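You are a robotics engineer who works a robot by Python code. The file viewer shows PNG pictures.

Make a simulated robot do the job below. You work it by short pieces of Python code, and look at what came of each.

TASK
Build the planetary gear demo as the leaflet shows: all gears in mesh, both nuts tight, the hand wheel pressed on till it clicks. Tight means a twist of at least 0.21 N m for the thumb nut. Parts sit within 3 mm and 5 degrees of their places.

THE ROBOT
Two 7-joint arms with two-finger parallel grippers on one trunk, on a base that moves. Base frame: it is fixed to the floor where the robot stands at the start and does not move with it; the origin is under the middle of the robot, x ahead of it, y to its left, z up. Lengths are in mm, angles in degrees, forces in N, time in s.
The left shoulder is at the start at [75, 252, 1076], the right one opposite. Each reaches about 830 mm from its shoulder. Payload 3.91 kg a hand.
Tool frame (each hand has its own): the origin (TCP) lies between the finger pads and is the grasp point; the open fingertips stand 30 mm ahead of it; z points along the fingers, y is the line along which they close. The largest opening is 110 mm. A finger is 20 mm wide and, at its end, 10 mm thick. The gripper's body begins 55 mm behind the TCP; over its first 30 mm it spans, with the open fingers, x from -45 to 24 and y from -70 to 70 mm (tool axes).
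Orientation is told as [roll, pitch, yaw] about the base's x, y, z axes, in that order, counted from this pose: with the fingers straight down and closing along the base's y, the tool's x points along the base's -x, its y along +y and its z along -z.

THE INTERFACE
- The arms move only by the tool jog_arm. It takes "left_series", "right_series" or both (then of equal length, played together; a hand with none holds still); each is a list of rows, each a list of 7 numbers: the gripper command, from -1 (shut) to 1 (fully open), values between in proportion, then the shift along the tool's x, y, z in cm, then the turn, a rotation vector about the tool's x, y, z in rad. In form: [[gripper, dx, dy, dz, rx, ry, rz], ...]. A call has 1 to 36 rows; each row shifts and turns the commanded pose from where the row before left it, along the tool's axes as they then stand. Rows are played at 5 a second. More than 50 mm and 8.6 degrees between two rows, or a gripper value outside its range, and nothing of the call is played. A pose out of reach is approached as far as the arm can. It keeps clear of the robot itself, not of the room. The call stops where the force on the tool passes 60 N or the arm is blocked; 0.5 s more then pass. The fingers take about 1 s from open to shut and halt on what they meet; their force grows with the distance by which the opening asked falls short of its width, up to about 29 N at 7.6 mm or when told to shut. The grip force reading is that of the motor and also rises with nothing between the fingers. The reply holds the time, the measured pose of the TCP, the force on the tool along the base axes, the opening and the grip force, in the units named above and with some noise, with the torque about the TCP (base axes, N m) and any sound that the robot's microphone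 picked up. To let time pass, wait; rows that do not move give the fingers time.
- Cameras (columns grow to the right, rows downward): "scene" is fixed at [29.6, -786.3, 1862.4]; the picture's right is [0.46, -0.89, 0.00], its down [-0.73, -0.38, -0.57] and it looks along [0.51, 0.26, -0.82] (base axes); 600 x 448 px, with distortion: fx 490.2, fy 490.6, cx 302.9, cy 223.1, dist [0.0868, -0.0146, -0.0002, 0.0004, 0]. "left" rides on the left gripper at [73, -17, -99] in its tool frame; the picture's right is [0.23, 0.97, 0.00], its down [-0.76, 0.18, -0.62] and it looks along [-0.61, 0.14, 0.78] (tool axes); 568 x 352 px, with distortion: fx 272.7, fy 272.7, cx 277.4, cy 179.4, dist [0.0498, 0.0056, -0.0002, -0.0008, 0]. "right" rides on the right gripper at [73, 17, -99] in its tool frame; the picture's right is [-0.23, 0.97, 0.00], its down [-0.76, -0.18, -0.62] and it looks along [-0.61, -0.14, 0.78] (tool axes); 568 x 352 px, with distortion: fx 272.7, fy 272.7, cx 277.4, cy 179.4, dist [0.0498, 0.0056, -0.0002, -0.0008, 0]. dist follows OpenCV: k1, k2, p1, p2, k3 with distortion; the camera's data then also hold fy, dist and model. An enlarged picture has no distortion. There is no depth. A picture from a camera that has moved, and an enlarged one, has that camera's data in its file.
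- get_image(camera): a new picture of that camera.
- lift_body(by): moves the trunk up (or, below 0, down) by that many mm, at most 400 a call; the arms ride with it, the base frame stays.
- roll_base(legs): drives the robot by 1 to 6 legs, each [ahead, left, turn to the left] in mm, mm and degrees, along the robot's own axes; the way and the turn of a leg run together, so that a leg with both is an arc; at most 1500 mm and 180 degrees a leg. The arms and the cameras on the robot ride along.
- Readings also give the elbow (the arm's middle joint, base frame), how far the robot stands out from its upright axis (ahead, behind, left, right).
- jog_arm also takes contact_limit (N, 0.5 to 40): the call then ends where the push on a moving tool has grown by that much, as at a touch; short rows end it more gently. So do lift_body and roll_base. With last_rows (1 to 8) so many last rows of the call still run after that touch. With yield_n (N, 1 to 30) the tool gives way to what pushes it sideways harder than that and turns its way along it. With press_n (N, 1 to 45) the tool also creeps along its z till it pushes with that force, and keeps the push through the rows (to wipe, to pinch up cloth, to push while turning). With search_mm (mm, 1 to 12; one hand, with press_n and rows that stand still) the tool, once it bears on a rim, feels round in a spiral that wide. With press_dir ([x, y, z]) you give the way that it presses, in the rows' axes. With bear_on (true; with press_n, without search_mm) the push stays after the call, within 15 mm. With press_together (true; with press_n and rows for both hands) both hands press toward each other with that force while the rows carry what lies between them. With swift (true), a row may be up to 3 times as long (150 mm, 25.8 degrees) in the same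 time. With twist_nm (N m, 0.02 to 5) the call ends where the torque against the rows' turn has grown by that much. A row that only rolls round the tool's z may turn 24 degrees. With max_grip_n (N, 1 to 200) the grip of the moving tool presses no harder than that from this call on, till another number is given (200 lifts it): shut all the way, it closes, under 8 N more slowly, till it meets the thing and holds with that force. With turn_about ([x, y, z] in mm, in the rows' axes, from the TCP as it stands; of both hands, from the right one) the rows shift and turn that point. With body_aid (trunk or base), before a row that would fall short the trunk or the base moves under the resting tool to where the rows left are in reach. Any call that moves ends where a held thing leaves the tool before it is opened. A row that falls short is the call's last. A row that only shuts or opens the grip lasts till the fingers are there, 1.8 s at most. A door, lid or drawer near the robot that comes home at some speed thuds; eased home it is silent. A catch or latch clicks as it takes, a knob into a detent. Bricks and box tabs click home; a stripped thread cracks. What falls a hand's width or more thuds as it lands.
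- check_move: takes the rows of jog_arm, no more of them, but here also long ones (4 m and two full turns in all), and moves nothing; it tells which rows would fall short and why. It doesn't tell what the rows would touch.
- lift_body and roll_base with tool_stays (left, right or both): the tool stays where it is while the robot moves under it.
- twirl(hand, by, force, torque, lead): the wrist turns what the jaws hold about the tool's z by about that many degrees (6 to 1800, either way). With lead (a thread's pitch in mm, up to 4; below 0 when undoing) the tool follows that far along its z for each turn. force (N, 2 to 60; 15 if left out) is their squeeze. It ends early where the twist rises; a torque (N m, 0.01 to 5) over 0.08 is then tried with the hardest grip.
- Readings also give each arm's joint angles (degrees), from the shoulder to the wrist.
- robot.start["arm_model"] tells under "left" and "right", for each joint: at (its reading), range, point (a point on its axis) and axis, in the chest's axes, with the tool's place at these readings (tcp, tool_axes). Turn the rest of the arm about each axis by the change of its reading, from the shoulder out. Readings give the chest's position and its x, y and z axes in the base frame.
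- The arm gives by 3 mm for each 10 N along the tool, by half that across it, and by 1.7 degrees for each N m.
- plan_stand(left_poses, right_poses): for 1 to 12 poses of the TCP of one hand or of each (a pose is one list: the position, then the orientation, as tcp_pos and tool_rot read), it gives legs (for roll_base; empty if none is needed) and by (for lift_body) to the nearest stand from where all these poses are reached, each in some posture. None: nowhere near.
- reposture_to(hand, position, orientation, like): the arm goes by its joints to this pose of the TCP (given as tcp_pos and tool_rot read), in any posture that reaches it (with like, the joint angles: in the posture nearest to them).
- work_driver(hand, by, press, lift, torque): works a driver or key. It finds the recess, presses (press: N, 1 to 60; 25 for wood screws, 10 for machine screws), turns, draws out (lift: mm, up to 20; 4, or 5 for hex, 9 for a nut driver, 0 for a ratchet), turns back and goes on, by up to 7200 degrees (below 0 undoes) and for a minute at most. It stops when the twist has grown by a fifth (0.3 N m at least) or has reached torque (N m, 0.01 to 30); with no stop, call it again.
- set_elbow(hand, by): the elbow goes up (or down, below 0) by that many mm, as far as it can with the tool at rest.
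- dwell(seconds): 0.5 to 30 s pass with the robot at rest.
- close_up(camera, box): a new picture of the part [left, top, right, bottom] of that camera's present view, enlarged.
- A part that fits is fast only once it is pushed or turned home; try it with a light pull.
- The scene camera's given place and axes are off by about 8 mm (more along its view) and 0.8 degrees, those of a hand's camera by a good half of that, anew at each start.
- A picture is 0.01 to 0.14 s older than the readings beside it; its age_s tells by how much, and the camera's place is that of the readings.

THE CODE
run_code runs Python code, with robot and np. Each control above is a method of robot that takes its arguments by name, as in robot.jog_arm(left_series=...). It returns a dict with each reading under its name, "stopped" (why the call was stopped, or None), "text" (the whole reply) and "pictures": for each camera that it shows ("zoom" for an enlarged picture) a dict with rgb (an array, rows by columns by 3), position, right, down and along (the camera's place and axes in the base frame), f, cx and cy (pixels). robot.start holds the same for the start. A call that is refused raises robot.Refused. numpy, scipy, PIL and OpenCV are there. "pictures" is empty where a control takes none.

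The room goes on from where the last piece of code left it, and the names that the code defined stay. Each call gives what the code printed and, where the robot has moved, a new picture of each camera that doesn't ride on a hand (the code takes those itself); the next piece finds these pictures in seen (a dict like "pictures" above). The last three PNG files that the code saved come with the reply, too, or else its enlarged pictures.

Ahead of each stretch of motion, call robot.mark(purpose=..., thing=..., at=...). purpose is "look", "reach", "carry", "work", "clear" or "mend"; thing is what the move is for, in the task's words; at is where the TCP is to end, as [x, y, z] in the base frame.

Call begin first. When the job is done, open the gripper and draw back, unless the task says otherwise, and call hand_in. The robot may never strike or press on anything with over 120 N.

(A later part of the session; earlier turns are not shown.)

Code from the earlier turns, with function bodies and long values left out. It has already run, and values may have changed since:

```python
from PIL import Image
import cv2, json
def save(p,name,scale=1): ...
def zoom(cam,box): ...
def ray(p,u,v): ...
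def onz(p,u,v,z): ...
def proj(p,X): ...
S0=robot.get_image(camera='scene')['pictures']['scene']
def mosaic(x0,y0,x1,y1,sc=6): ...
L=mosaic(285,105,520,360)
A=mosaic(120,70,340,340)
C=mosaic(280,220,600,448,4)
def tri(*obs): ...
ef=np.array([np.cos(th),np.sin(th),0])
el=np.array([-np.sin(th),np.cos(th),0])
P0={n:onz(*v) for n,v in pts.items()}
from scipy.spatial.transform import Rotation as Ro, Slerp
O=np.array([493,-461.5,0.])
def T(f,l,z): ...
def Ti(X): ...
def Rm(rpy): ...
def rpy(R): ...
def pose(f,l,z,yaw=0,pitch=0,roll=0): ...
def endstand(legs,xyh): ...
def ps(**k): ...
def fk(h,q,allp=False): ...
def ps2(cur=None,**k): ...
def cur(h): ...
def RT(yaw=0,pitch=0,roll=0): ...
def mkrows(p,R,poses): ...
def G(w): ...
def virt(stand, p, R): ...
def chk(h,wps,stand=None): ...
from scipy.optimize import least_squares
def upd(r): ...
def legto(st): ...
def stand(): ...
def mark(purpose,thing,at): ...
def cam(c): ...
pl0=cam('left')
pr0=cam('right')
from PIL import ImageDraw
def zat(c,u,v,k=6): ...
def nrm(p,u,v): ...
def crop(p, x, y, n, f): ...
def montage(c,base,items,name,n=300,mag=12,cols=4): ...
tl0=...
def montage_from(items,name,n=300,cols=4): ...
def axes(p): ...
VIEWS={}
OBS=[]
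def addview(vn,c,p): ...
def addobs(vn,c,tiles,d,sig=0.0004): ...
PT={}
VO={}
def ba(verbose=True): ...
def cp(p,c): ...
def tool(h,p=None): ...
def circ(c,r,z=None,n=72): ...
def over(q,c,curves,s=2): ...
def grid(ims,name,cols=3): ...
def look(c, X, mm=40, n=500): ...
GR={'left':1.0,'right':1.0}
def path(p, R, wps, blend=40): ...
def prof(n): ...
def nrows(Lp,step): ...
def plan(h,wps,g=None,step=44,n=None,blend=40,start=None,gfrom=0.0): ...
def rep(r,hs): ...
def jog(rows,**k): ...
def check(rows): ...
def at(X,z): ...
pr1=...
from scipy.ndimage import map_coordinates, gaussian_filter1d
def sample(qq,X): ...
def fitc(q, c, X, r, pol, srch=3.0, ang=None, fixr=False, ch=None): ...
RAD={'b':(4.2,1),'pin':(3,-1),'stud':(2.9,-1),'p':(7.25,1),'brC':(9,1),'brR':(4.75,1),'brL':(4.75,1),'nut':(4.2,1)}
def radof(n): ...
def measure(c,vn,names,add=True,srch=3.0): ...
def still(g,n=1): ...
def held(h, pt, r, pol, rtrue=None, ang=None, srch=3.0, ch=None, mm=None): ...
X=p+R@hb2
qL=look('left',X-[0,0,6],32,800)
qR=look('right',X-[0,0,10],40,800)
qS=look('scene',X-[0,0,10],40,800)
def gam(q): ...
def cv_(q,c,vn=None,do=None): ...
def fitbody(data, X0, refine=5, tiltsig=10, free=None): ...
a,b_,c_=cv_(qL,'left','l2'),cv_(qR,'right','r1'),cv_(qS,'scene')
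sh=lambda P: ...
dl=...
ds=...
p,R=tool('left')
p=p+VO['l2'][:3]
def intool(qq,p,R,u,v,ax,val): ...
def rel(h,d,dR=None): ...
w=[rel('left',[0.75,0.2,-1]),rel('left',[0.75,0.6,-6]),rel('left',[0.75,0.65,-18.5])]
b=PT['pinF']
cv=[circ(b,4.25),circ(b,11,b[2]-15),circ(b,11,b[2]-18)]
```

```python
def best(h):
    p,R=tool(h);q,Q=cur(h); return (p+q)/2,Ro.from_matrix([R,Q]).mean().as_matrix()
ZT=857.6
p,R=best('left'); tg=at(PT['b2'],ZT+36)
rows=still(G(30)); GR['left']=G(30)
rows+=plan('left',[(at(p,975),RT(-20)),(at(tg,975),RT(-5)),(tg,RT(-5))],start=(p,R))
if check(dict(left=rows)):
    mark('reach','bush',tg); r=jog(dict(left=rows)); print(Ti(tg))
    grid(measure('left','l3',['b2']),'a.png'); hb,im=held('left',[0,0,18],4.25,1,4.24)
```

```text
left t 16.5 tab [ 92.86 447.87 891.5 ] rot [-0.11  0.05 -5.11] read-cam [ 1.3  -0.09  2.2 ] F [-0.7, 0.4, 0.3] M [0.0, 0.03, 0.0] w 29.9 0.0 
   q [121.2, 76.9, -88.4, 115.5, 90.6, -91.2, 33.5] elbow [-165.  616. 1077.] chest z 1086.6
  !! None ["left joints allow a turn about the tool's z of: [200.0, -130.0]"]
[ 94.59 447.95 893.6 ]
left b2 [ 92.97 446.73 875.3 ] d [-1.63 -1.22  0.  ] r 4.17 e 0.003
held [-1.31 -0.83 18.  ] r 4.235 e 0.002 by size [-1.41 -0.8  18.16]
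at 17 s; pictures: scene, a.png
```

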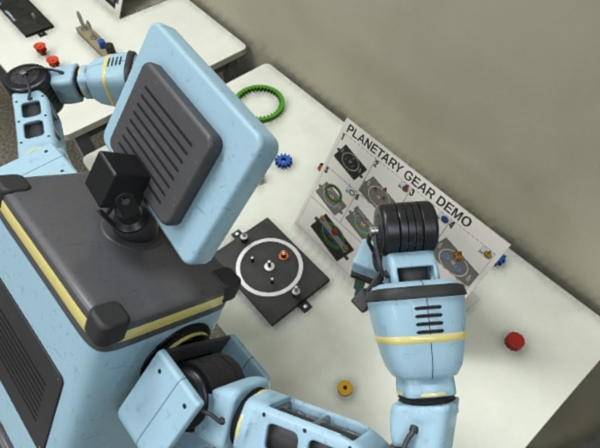

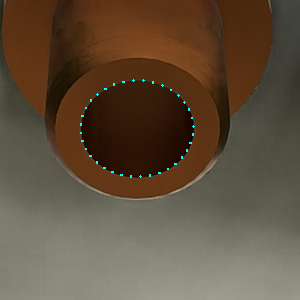

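```python
OBS[:]=[o for o in OBS if o[0]!='l3'];VIEWS.pop('l3')
r=jog(dict(left=[[G(22),-0.1,-0.08,0.05,0,0,0]]+still(-1)),max_grip_n=9)
hb,im0=held('left',[0,0,18],4.25,1,4.24)
p,R=best('left'); tg=at(PT['pinR'],888+35+12)
mark('carry','bush',tg)
r=jog(dict(left=plan('left',[(at(p,950)-10*el,RT(-6))],start=(p,R),step=30)))
hb,im=held('left',[0,0,22],4.25,1,4.24,srch=5,mm=30)
grid([im0,im],'a.png')
```

```text
left t 18.2 tab [ 95.27 448.01 892.72] rot [-0.14 -0.05 -4.61] read-cam [0.12 1.1  0.58] F [-0.1, -0.1, -0.9] M [-0.02, -0.02, -0.02] w 13.5 8.1 
   q [121.0, 76.7, -88.3, 115.4, 90.5, -91.1, 34.1] elbow [-164.  615. 1071.] chest z 1086.6
  !! None ["left joints allow a turn about the tool's z of: [200.0, -130.0]"]
held [-0.33  0.29 18.  ] r 4.264 e 0.002 by size [ 0.08  0.19 17.32]
left t 19.0 tab [ 93.55 438.31 948.55] rot [-0.05 -0.05 -6.23] read-cam [ 1.27 -0.17  1.15] F [-0.1, 0.4, 0.0] M [0.0, 0.01, 0.01] w 13.5 8.4 
   q [125.4, 75.0, -83.2, 115.1, 95.5, -99.1, 34.3] elbow [-154.  613. 1084.] chest z 1086.6
  !! None ["left joints allow a turn about the tool's z of: [200.0, -130.0]"]
held [-5.05  0.64 22.  ] r 4.164 e 0.210 by size [-6.43  0.99 24.25]
at 19 s; pictures: scene, a.png
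```

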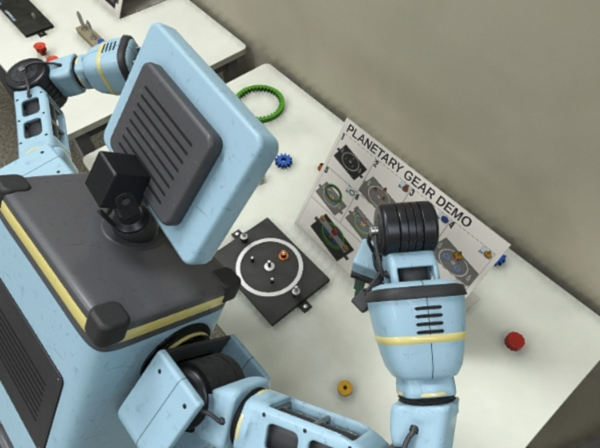

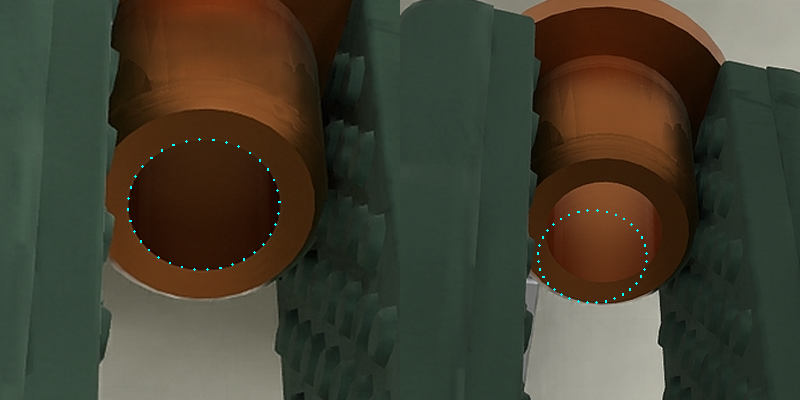

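```python
hb,im=held('left',[0,0,17.5],4.25,0,4.24,srch=1)
p,R=best('left'); tg=at(PT['pinR'],934)
rows=plan('left',[(at(p,972)-60*el,RT(-8)),(at(tg,972),RT(-25)),(tg,RT(-25))],start=(p,R),blend=25)
def locate(h,names,srch=4):
    # true camera place minus the nominal one, from known points
    Aa=np.zeros((3,3));bb=np.zeros(3);ims=[];rs=[]
    for n in names:
        r,pol=radof(n); q=look(h,PT[n],r*2+14,300); X,rr,e=fitc(q,h,PT[n],r,0,srch); ims.append(over(q,h,[circ(X,rr,n=36)],1))
        o=cp(q,h)['position']; d=(X-o)/np.linalg.norm(X-o); Mx=np.eye(3)-np.outer(d,d); print('  ',n,Ti(PT[n])-Ti(X),'r %.2f e %.3f'%(rr,e))
        if e<0.06: Aa+=Mx/0.1**2;bb+=Mx@(PT[n]-X)/0.1**2;rs.append((Mx,PT[n]-X))
    pri=(cur(h)[0]-tool(h)[0])/2; do=np.linalg.solve(Aa+np.eye(3)/0.7**2,bb+pri/0.7**2)
    print('  offset',do,'prior',pri,'res',[round(np.linalg.norm(Mx@(d-do)),2) for Mx,d in rs]); return do,ims
if check(dict(left=rows)):
    r=jog(dict(left=rows)); print(Ti(tg)); save(cam('left'),'a.png',2)
    hb,im=held('left',hb,4.25,0,4.24,srch=1,mm=30)
    do,ims=locate('left',['pinC','studR','pinL']); grid([im]+ims,'b.png',4)
```

```text
held [-0.03  0.22 17.5 ] r 4.265 e 0.010 by size [ 0.38  0.11 16.81]
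left t 22.5 tab [-10.14 -37.76 931.4 ] rot [  0.11   0.18 -24.86] read-cam [0.26 0.63 3.1 ] F [0.4, -0.4, 0.2] M [-0.01, 0.0, -0.01] w 13.5 8.8 
   q [129.1, -1.1, -88.0, 107.2, 98.0, -89.6, 83.6] elbow [  56.  262. 1123.] chest z 1086.1
  !! None ["left joints allow a turn about the tool's z of: [250.0, -90.0]"]
[ -9.55 -36.8  934.  ]
held [ 0.34  0.12 16.81] r 4.202 e 0.002 by size [-0.3   0.29 17.89]
   pinC [0.91 1.55 0.  ] r 2.78 e 0.017
   studR [1.08 0.13 0.  ] r 2.94 e 0.019
   pinL [0.61 1.92 0.  ] r 2.77 e 0.003
  offset [0.17 1.22 1.84] prior [0.13 0.32 1.55] res [np.float64(0.05), np.float64(0.02), np.float64(0.02)]
at 22 s; pictures: scene, a.png, b.png
```

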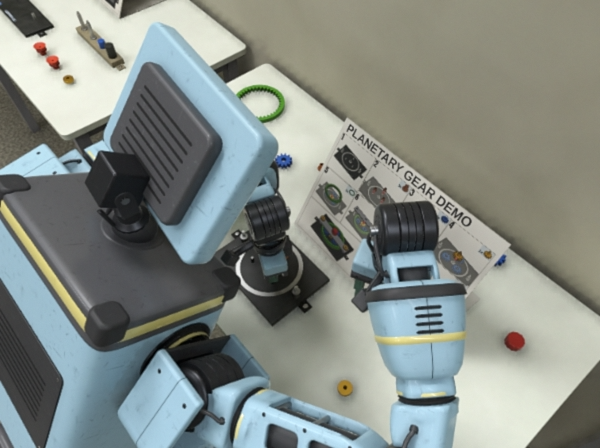

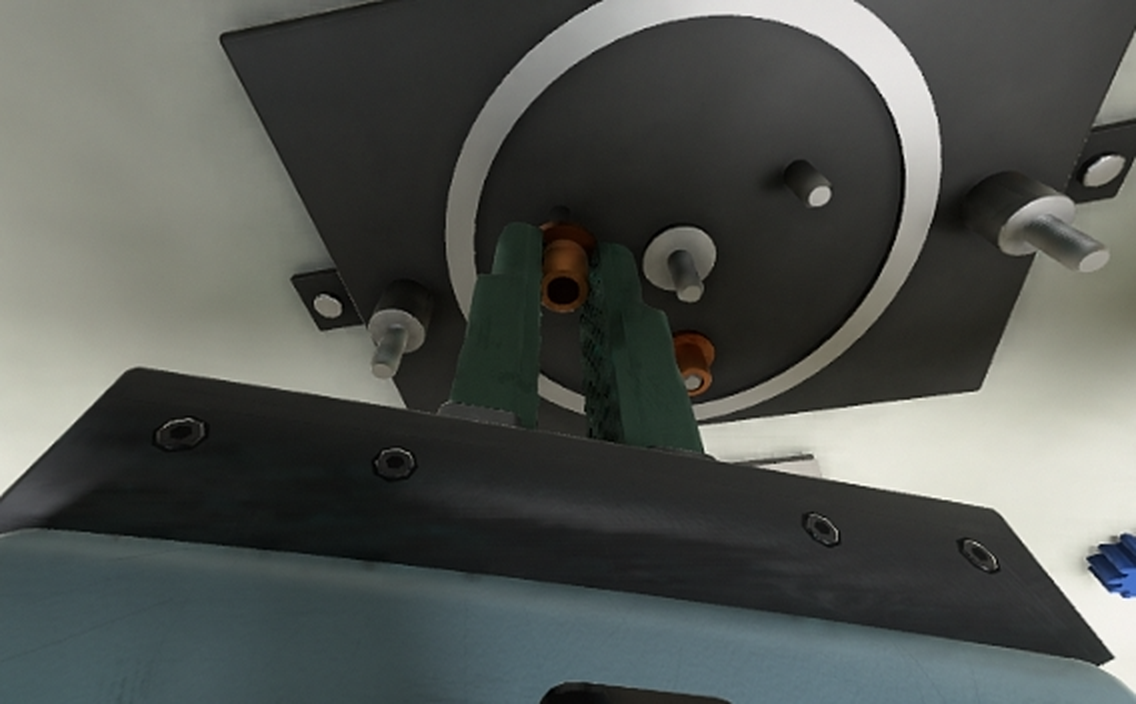

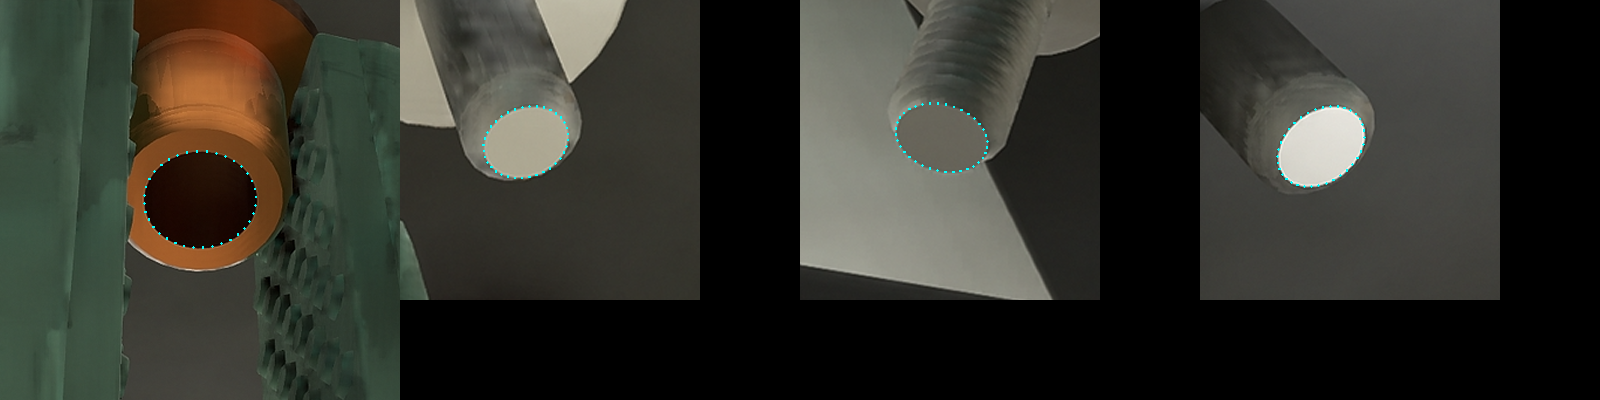

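```python
RAD['pin']=(2.8,-1);RAD['stud']=(3.0,-1)
def lower(h,do,hp,target,zs,Rw=None,**k):
    # put the held point hp (tool frame) over target, then down through the heights zs of that point
    p,R=tool(h);p=p+do;Rw=R if Rw is None else Rw
    print('offset of part',Ti(p+R@hp)-Ti(target))
    return jog({h:mkrows(p,R,[(at(target,z)-Rw@hp,Rw,GR[h]) for z in zs])},**k)
z=PT['pinR'][2]
r=lower('left',do,np.array([-0.05,0.22,17.5]),PT['pinR'],[z+23,z+18,z+13,z+8,z+3,z],contact_limit=5)
b=PT['pinR'];cv=[circ(b,4.25),circ(b,11,b[2]-15),circ(b,11,b[2]-18)]
grid([over(look(c,b-[0,0,6],44,500),c,cv,1) for c in ['left','right']],'a.png')
Lc,Cc,Sc,Ac=[cp(q,'scene') for q in (L,C,S0,A)]
for n,v in dict(leafNL=(Lc,55,720,ZT),leafNR=(Lc,815,1470,ZT),leafBR=(Lc,1158,1158,ZT),tabFL=(Sc,267,63,ZT),tabF2=(Sc,599,319,ZT),tabN2=(Sc,312,447,ZT),tabR2=(Sc,522,447,ZT),wheel=(Cc,924,469,ZT+20),p3=(Cc,862,148,ZT+14),ring=(Ac,834,199,ZT+14),sun=(Ac,515,853,ZT+50)).items():
    P0[n]=onz(*v); print(n,Ti(P0[n]))
for (u,v,ref) in [(371,79,'leafNL'),(1337,839,'leafNR')]:
    o,d=ray(Lc,u,v); t=((P0[ref]-o)@el)/(d@el); print('top',Ti(o+t*d))
```

```text
offset of part [-0.79  0.47 28.  ]
left t 24.0 tab [ -8.   -38.1  905.21] rot [  0.15   0.11 -24.84] read-cam [-0.49  1.35  1.09] F [0.5, -0.4, -0.1] M [-0.02, 0.01, 0.0] w 13.5 8.1 
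   q [126.6, -1.3, -90.8, 107.5, 94.8, -87.7, 83.9] elbow [  62.  263. 1108.] chest z 1086.0
  !! None ["left joints allow a turn about the tool's z of: [250.0, -90.0]"]
leafNL [136.94  56.6  857.6 ]
leafNR [ 126.95 -362.03  857.6 ]
leafBR [ 316.25 -367.71  857.6 ]
tabFL [484.11 588.72 857.6 ]
tabF2 [ 465.59 -557.78  857.6 ]
tabN2 [-167.37 -345.19  857.6 ]
tabR2 [ 125.96 -597.14  857.6 ]
wheel [ 281.4  -471.42  877.6 ]
p3 [ 424.92 -331.42  871.6 ]
ring [340.51 449.93 871.6 ]
sun [-19.92 198.05 907.6 ]
top [ 291.51   56.6  1116.28]
top [ 304.44 -362.03 1085.  ]
at 24 s; pictures: scene, a.png
```

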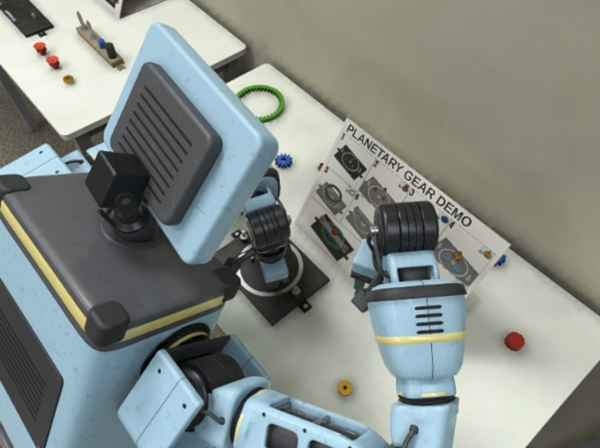

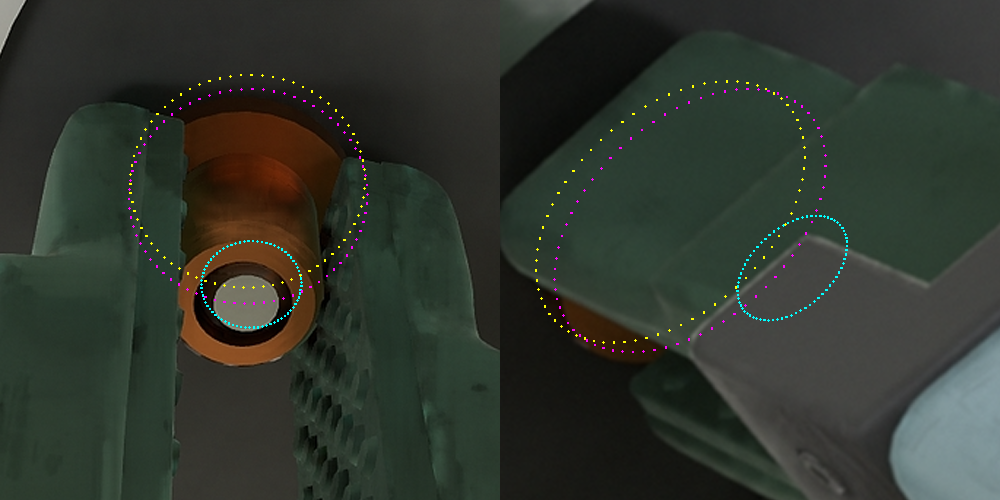

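```python
p,R=best('left'); tg=T(305,165,985)
rows=still(G(32)); GR['left']=G(32)
rows+=plan('left',[(at(p,975),RT(-25)),(T(110,150,985),RT(-58,-5)),(tg,RT(-85,-15))],start=(p,R))
print(len(rows),RT(-85,-15)[:,2]@el)
if check(dict(left=rows)):
    mark('reach','bush',tg); r=jog(dict(left=rows)); pl4=cam('left'); save(pl4,'a.png',2)
```

```text
15 -0.2578341604962995
left t 27.7 tab [306.6  163.14 983.82] rot [ -0.16 -15.11 -85.38] read-cam [-0.61  0.79  0.38] F [0.1, 1.0, 0.2] M [-0.02, -0.02, 0.0] w 32.3 0.1 
   q [124.4, 19.3, -76.8, 59.5, 96.0, -92.8, -43.9] elbow [  52.  384. 1096.] chest z 1085.0
  !! None ["left joints allow a turn about the tool's z of: [120.0, -220.0]"]
at 28 s; pictures: scene, a.png
```

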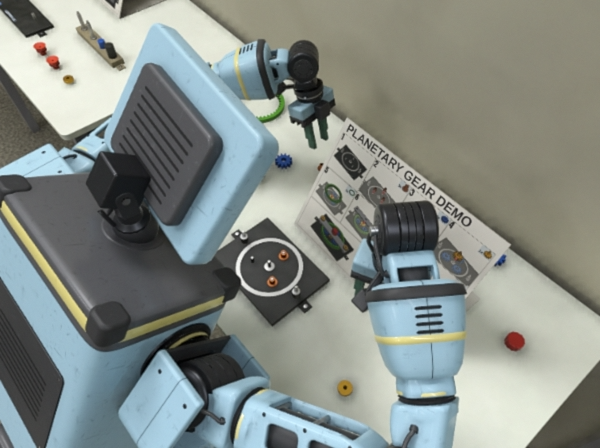

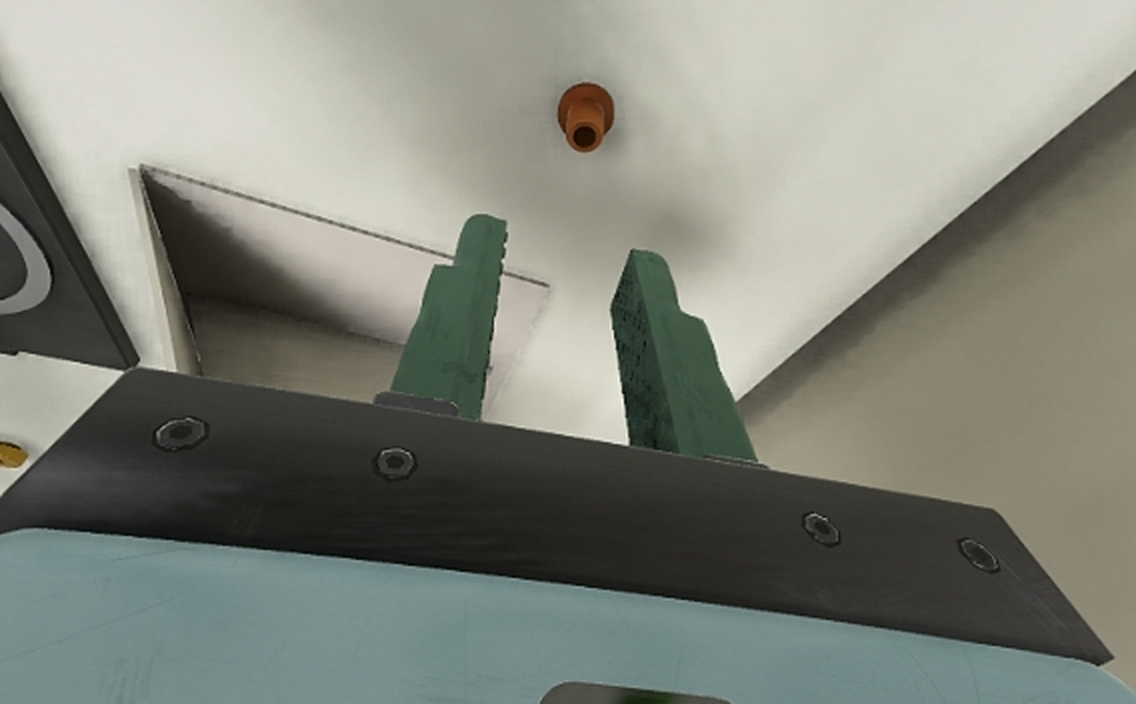

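```python
def ortho(qq,f0,f1,l0,l1,z,res=1.0):
    F,Lq=np.meshgrid(np.arange(f1,f0,-res),np.arange(l1,l0,-res),indexing='ij')
    X=O+F[...,None]*ef+Lq[...,None]*el+np.array([0,0,z]); uv=proj(qq,X.reshape(-1,3)).reshape(F.shape+(2,)).astype(np.float32)
    im=cv2.remap(qq['rgb'],uv[...,0],uv[...,1],cv2.INTER_CUBIC); im[((X-qq['position'])@qq['along'])<10]=0; return im
def gridded(im,f1,l1,res,stp=100):
    im=Image.fromarray(im);dr=ImageDraw.Draw(im)
    for f in range(-300,700,stp): y=(f1-f)/res; dr.line([0,y,10,y],fill='red'); dr.text((12,y-5),str(f),fill='red')
    for l in range(-700,800,stp): x=(l1-l)/res; dr.line([x,0,x,10],fill='red'); dr.text((x-8,12),str(l),fill='red')
    return im
grid([gridded(ortho(cp(q,c),-200,520,-650,650,ZT+7),520,650,1) for q,c in [(pl4,'left'),(S0,'scene')]],'a.png',1)
save(zoom('left',[215,140,395,250]),'b.png',2)
grid(measure('left','l4',['b3']),'c.png')
for u,v in [(141,165),(550,286),(1136,72),(740,402)]: print(Ti(onz(cp(pl4,'left'),u/2,v/2,ZT)))
```

```text
left b3 [314.37 146.6  875.3 ] d [ 1.02 -1.26  0.  ] r 4.23 e 0.001
[138.75  54.9  857.6 ]
[329.73  49.36 857.6 ]
[485.22 216.22 857.6 ]
[483.5  -11.01 857.6 ]
at 28 s; pictures: a.png, b.png, c.png
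```

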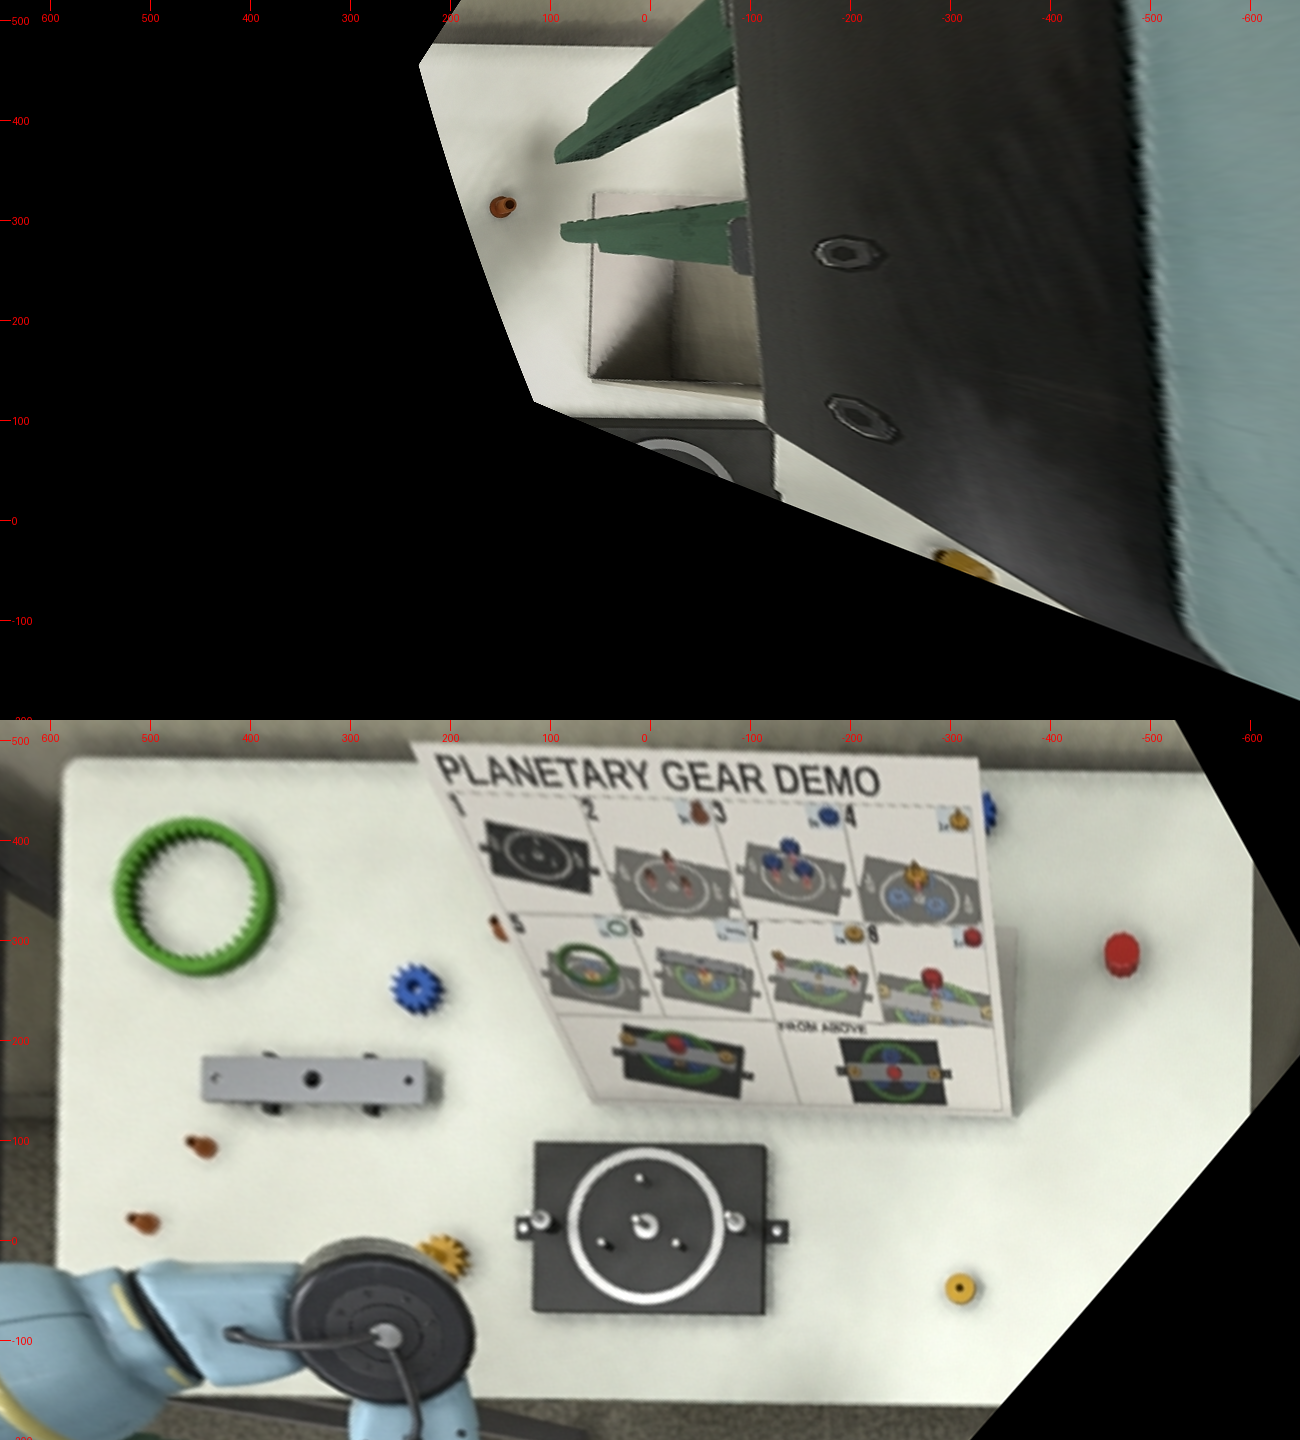

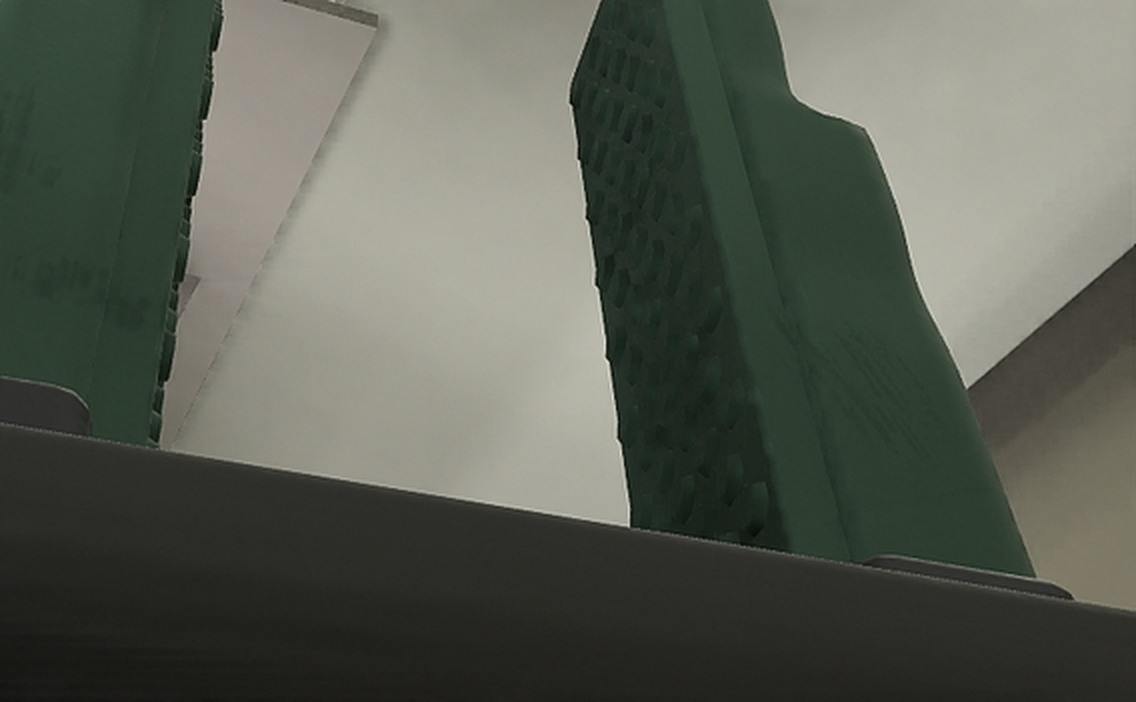

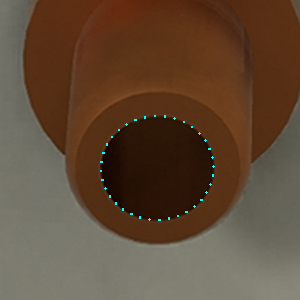

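```python
tg=at(PT['b3']+0.4*ef-0.4*el,ZT+35.7)
rows=plan('left',[(at(tg,935),RT(-65)),(tg,RT(-60))],start=best('left'),step=36,blend=20)
if check(dict(left=rows)):
    mark('reach','bush',tg); r=jog(dict(left=rows)); print(Ti(tg)); hb,im=held('left',[0,0,18],4.25,1,4.24)
    pl5=cam('left'); save(pl5,'a.png',2); grid([im],'b.png')
    grid([gridded(ortho(cp(q,c),-200,520,-650,650,ZT+7,1.5),520,650,1.5) for q,c in [(pl5,'left'),(pr0,'right'),(pr1,'right'),(pl0,'left')]],'c.png',2)
```

```text
left t 29.9 tab [313.52 148.   893.93] rot [ -0.23   0.24 -59.96] read-cam [ 0.8   1.73 -1.43] F [0.4, -0.4, 0.5] M [-0.03, 0.01, 0.0] w 32.3 0.1 
   q [120.9, 9.9, -86.7, 51.2, 87.7, -92.3, -18.7] elbow [  62.  328. 1072.] chest z 1084.7
  !! None ["left joints allow a turn about the tool's z of: [150.0, -190.0]"]
[313.75 147.45 893.3 ]
held [-1.14  0.59 17.99] r 4.262 e 0.002 by size [-0.77  0.5  17.39]
at 30 s; pictures: scene, a.png, b.png, c.png
```

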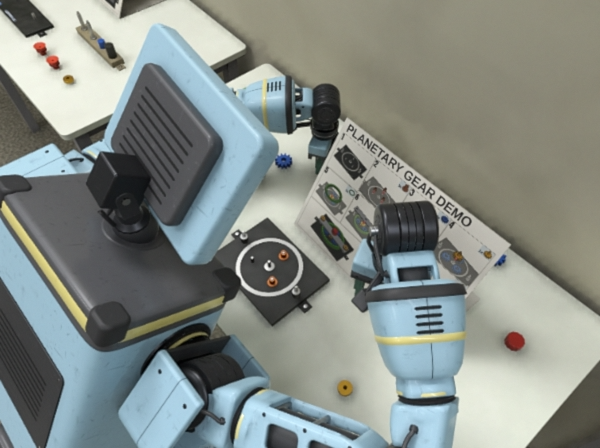

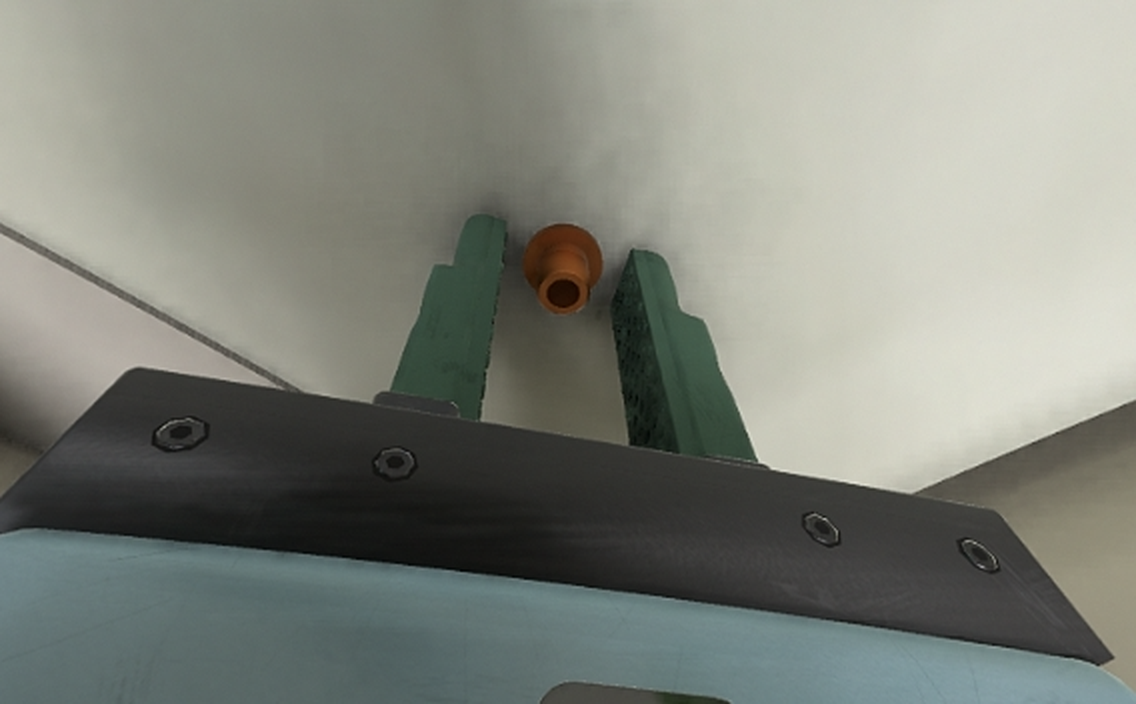

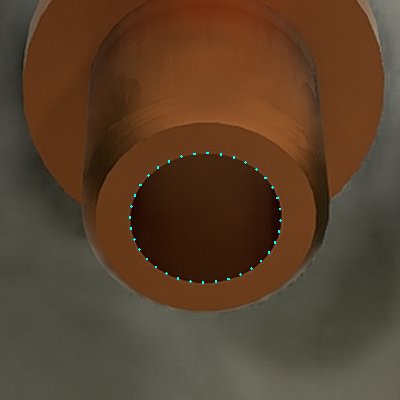

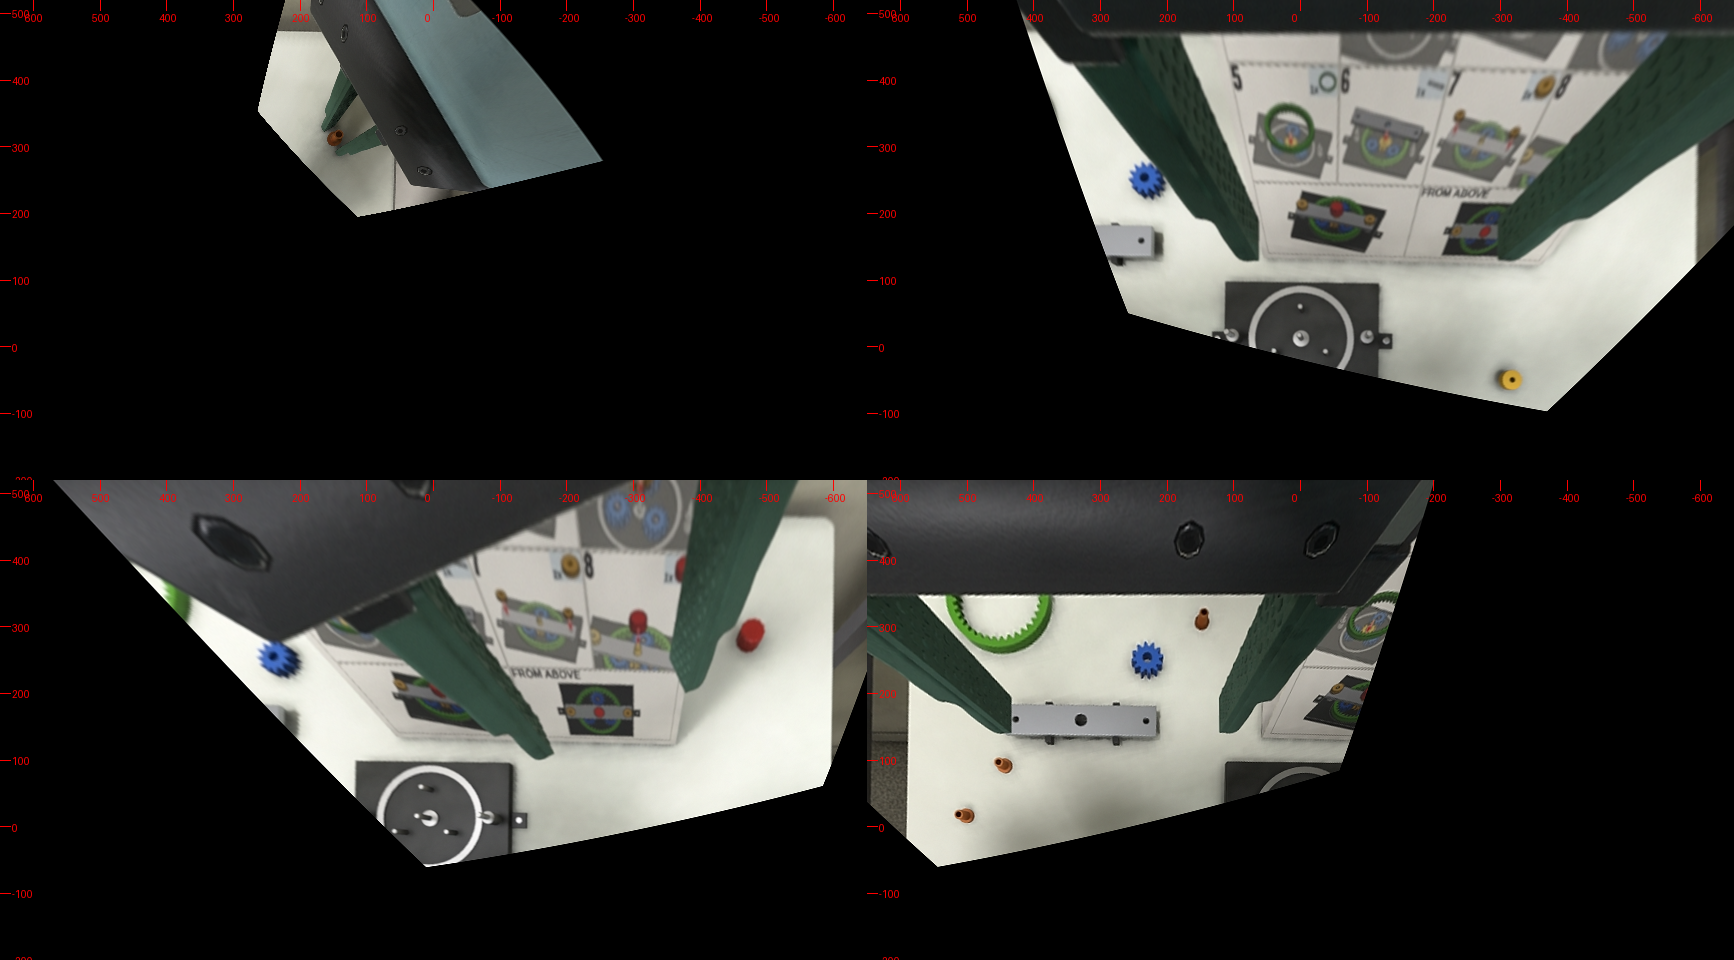

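```python
r=jog(dict(left=[[G(22),-0.07,0.05,0,0,0,0]]+still(-1)),max_grip_n=9)
p,R=best('left'); tg=at(PT['pinL'],934)
rows=plan('left',[(at(p,968)+10*el,RT(-58)),(T(130,150,970),RT(-40)),(at(tg,970),RT(-25)),(tg,RT(-25))],start=(p,R),blend=40)
if 12<r['left_width']<15 and check(dict(left=rows)):
    mark('carry','bush',tg); r=jog(dict(left=rows)); print(Ti(tg)); save(cam('left'),'a.png',2)
    hb,im=held('left',[0,0.2,17.5],4.25,0,4.24,srch=1.4,mm=30)
    do,ims=locate('left',['pinC','studL','pinR']); grid([im]+ims,'b.png',4)
```

```text
left t 31.7 tab [314.4  146.6  892.82] rot [ -0.18   0.1  -59.99] read-cam [-0.68  1.07 -0.22] F [0.0, 0.1, -0.4] M [-0.02, 0.02, 0.01] w 13.5 8.7 
   q [120.9, 9.7, -86.7, 50.7, 87.7, -92.3, -18.9] elbow [  62.  325. 1071.] chest z 1084.7
  !! None ["left joints allow a turn about the tool's z of: [150.0, -190.0]"]
left t 34.7 tab [ -9.56  35.77 932.15] rot [  0.21  -0.15 -24.99] read-cam [ 1.04 -0.83  0.65] F [-0.2, 0.2, -0.8] M [0.02, 0.0, 0.02] w 13.4 8.2 
   q [126.4, 11.2, -85.7, 119.9, 96.7, -92.3, 84.0] elbow [  62.  336. 1107.] chest z 1086.4
  !! None ["left joints allow a turn about the tool's z of: [250.0, -90.0]"]
[ -8.63  35.97 934.  ]
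held [ 0.03  0.22 17.5 ] r 4.228 e 0.003 by size [-0.16  0.27 17.83]
   pinC [-0.19  0.24  0.  ] r 2.81 e 0.018
   studL [-0.5   0.32  0.  ] r 3.01 e 0.019
   pinR [-0.09 -0.03  0.  ] r 2.82 e 0.018
  offset [-0.25  0.37  0.19] prior [ 0.52 -0.42  0.32] res [np.float64(0.07), np.float64(0.23), np.float64(0.19)]
at 35 s; pictures: scene, a.png, b.png
```

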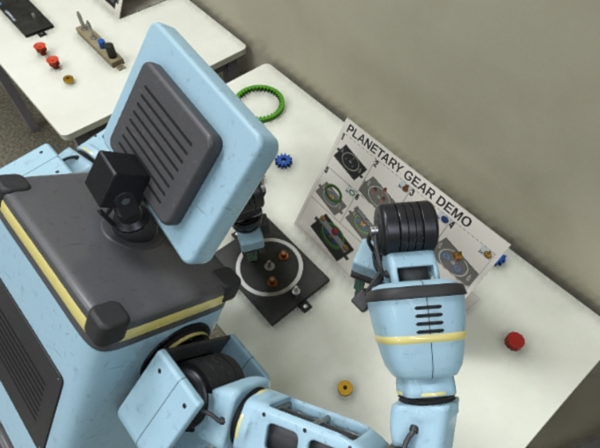

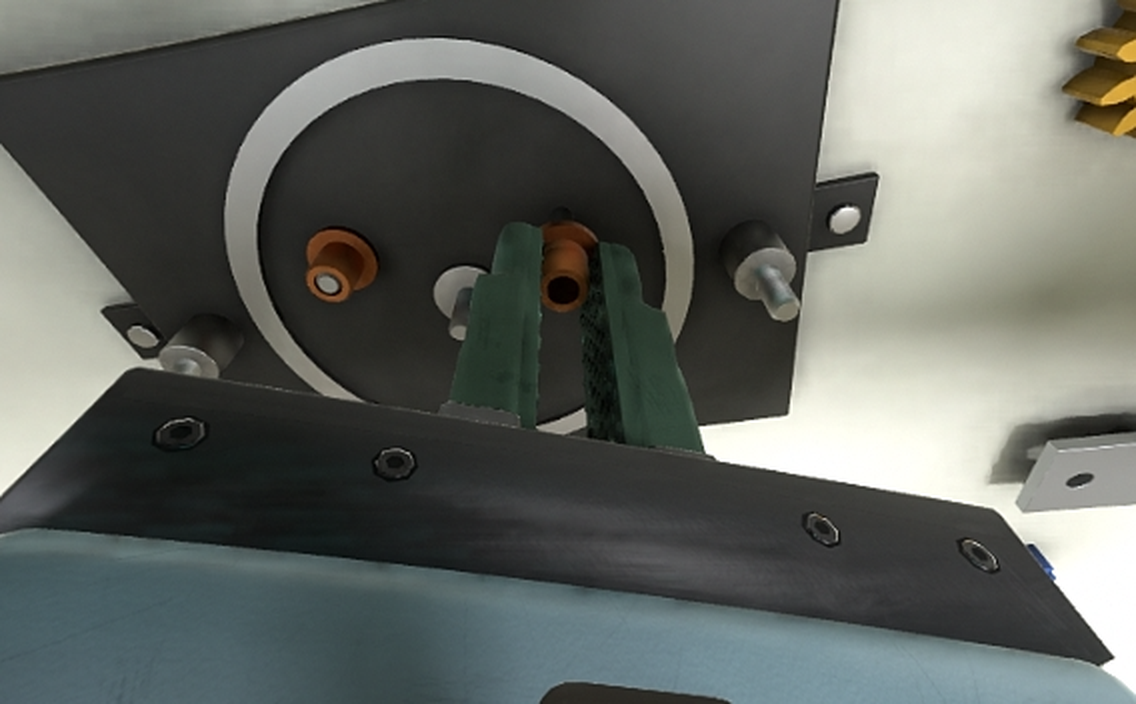

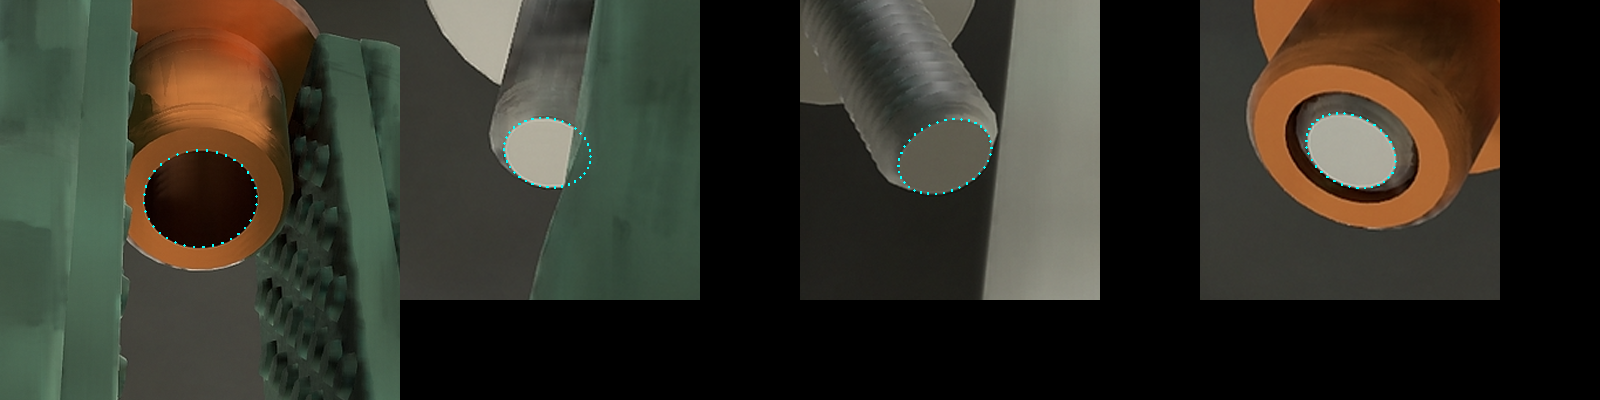

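```python
z=PT['pinL'][2]
r=lower('left',do,np.array([-0.1,0.25,17.7]),PT['pinL'],[z+23,z+18,z+13,z+8,z+3,z],contact_limit=5)
b=PT['pinL'];im0=over(look('left',b-[0,0,6],44,500),'left',[],1)
def dirv(a): a=np.radians(np.atleast_1d(a)); return np.cos(a)[:,None]*ef+np.sin(a)[:,None]*el
def outline(X,ph,N=12,prof=((17.0,2.7),(19.5,2.75),(21,2.3),(22.5,1.6),(23.7,0.9))):
    P=[];Nn=[]
    for a in ph+np.arange(N)*360/N:
        u=dirv(a)[0];v=dirv(a+90)[0]
        for rr,w in prof:
            for sg in (-1,1): P.append(X+u*rr+sg*w*v);Nn.append(sg*v)
    return np.array(P),np.array(Nn)
def phase(qq,X,N=12,rs=(19.5,20.5,21.5,22.5),rref=13,size=32,tol=10,arc=None):
    a=np.arange(0,360,0.25) if arc is None else np.concatenate([np.arange(a0,a1,0.25) for a0,a1 in arc]); U=dirv(a)
    ref=sample(qq,X+U*rref); m=0
    for rr in rs: m=m+np.exp(-(np.linalg.norm(sample(qq,X+U*rr)-ref,axis=1)/tol)**2)
    c=(m*np.exp(1j*np.radians(a*N))).mean()/len(rs); ph=np.degrees(np.angle(c))/N
    t=Ti(X);res=size*2/600; im=Image.fromarray(ortho(qq,t[0]-size,t[0]+size,t[1]-size,t[1]+size,X[2],res));dr=ImageDraw.Draw(im)
    for aa in ph+np.arange(N)*360/N:
        pp=[Ti(X+dirv(aa)[0]*rr) for rr in (min(rs)-2,max(rs)+1.3)]; dr.line([((t[1]+size-q[1])/res,(t[0]+size-q[0])/res) for q in pp],fill='red')
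    print('phase %.2f strength %.2f'%(ph,abs(c))); return ph,im
ph2,im=phase(cp(look('scene',PT['p2'],60),'scene'),PT['p2'])
grid([im0,im],'a.png')
```

```text
offset of part [-1.04  0.27 26.91]
left t 36.3 tab [ -8.17  34.71 904.07] rot [ -0.01  -0.13 -24.87] read-cam [ 0.55 -0.02  2.43] F [-0.2, 0.2, -1.0] M [0.01, -0.01, -0.03] w 13.4 8.2 
   q [123.7, 11.3, -88.5, 120.1, 92.8, -90.7, 83.9] elbow [  62.  336. 1091.] chest z 1086.4
  !! None ["left joints allow a turn about the tool's z of: [250.0, -90.0]"]
phase 7.36 strength 0.20
at 36 s; pictures: scene, a.png
```

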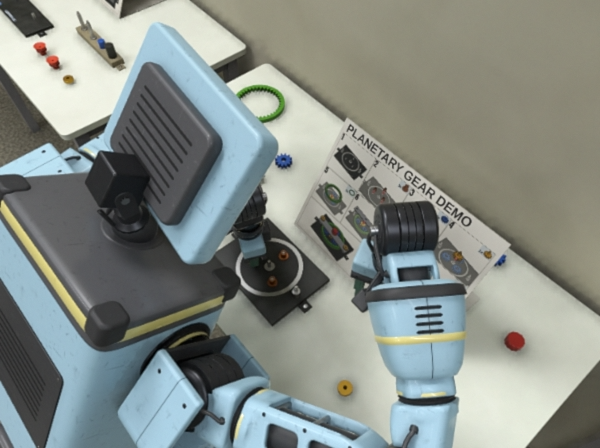

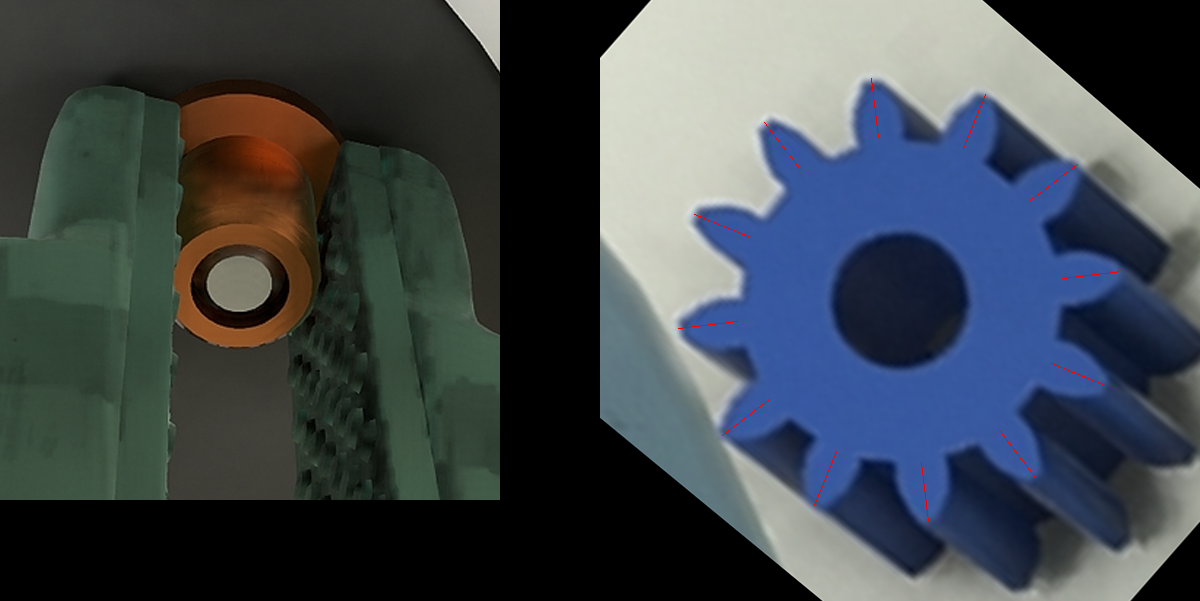

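```python
p,R=best('left'); tg=at(PT['p2'],ZT+33); y=ph2-45
rows=still(G(28)); GR['left']=G(28)
rows+=plan('left',[(at(p,968),RT(-25)),(at(tg,962),RT(y)),(tg,RT(y))],G(64),start=(p,R),gfrom=0.2)
if check(dict(left=rows)):
    mark('reach','planet gear',tg); r=jog(dict(left=rows)); print(Ti(tg))
    hp,im=held('left',[0,0,19],7.25,0,7.25)
    p,R=tool('left'); X=p+R@hp; ph,im2=phase(cp(look('left',X,70),'left'),X); grid([im,im2],'a.png')
```

```text
left t 39.9 tab [250.55 231.06 891.92] rot [ -0.14   0.18 -37.55] read-cam [0.52 0.63 0.18] F [0.4, -0.6, -0.5] M [0.0, -0.01, -0.01] w 64.6 0.1 
   q [118.6, 31.0, -85.4, 80.9, 87.4, -92.9, 12.2] elbow [  31.  444. 1068.] chest z 1090.0
  !! None ["left joints allow a turn about the tool's z of: [180.0, -160.0]"]
[250.33 230.87 890.6 ]
held [ 0.41  0.06 19.  ] r 7.303 e 0.021 by size [ 0.92 -0.07 18.13]
phase 7.34 strength 0.20
at 40 s; pictures: scene, a.png
```

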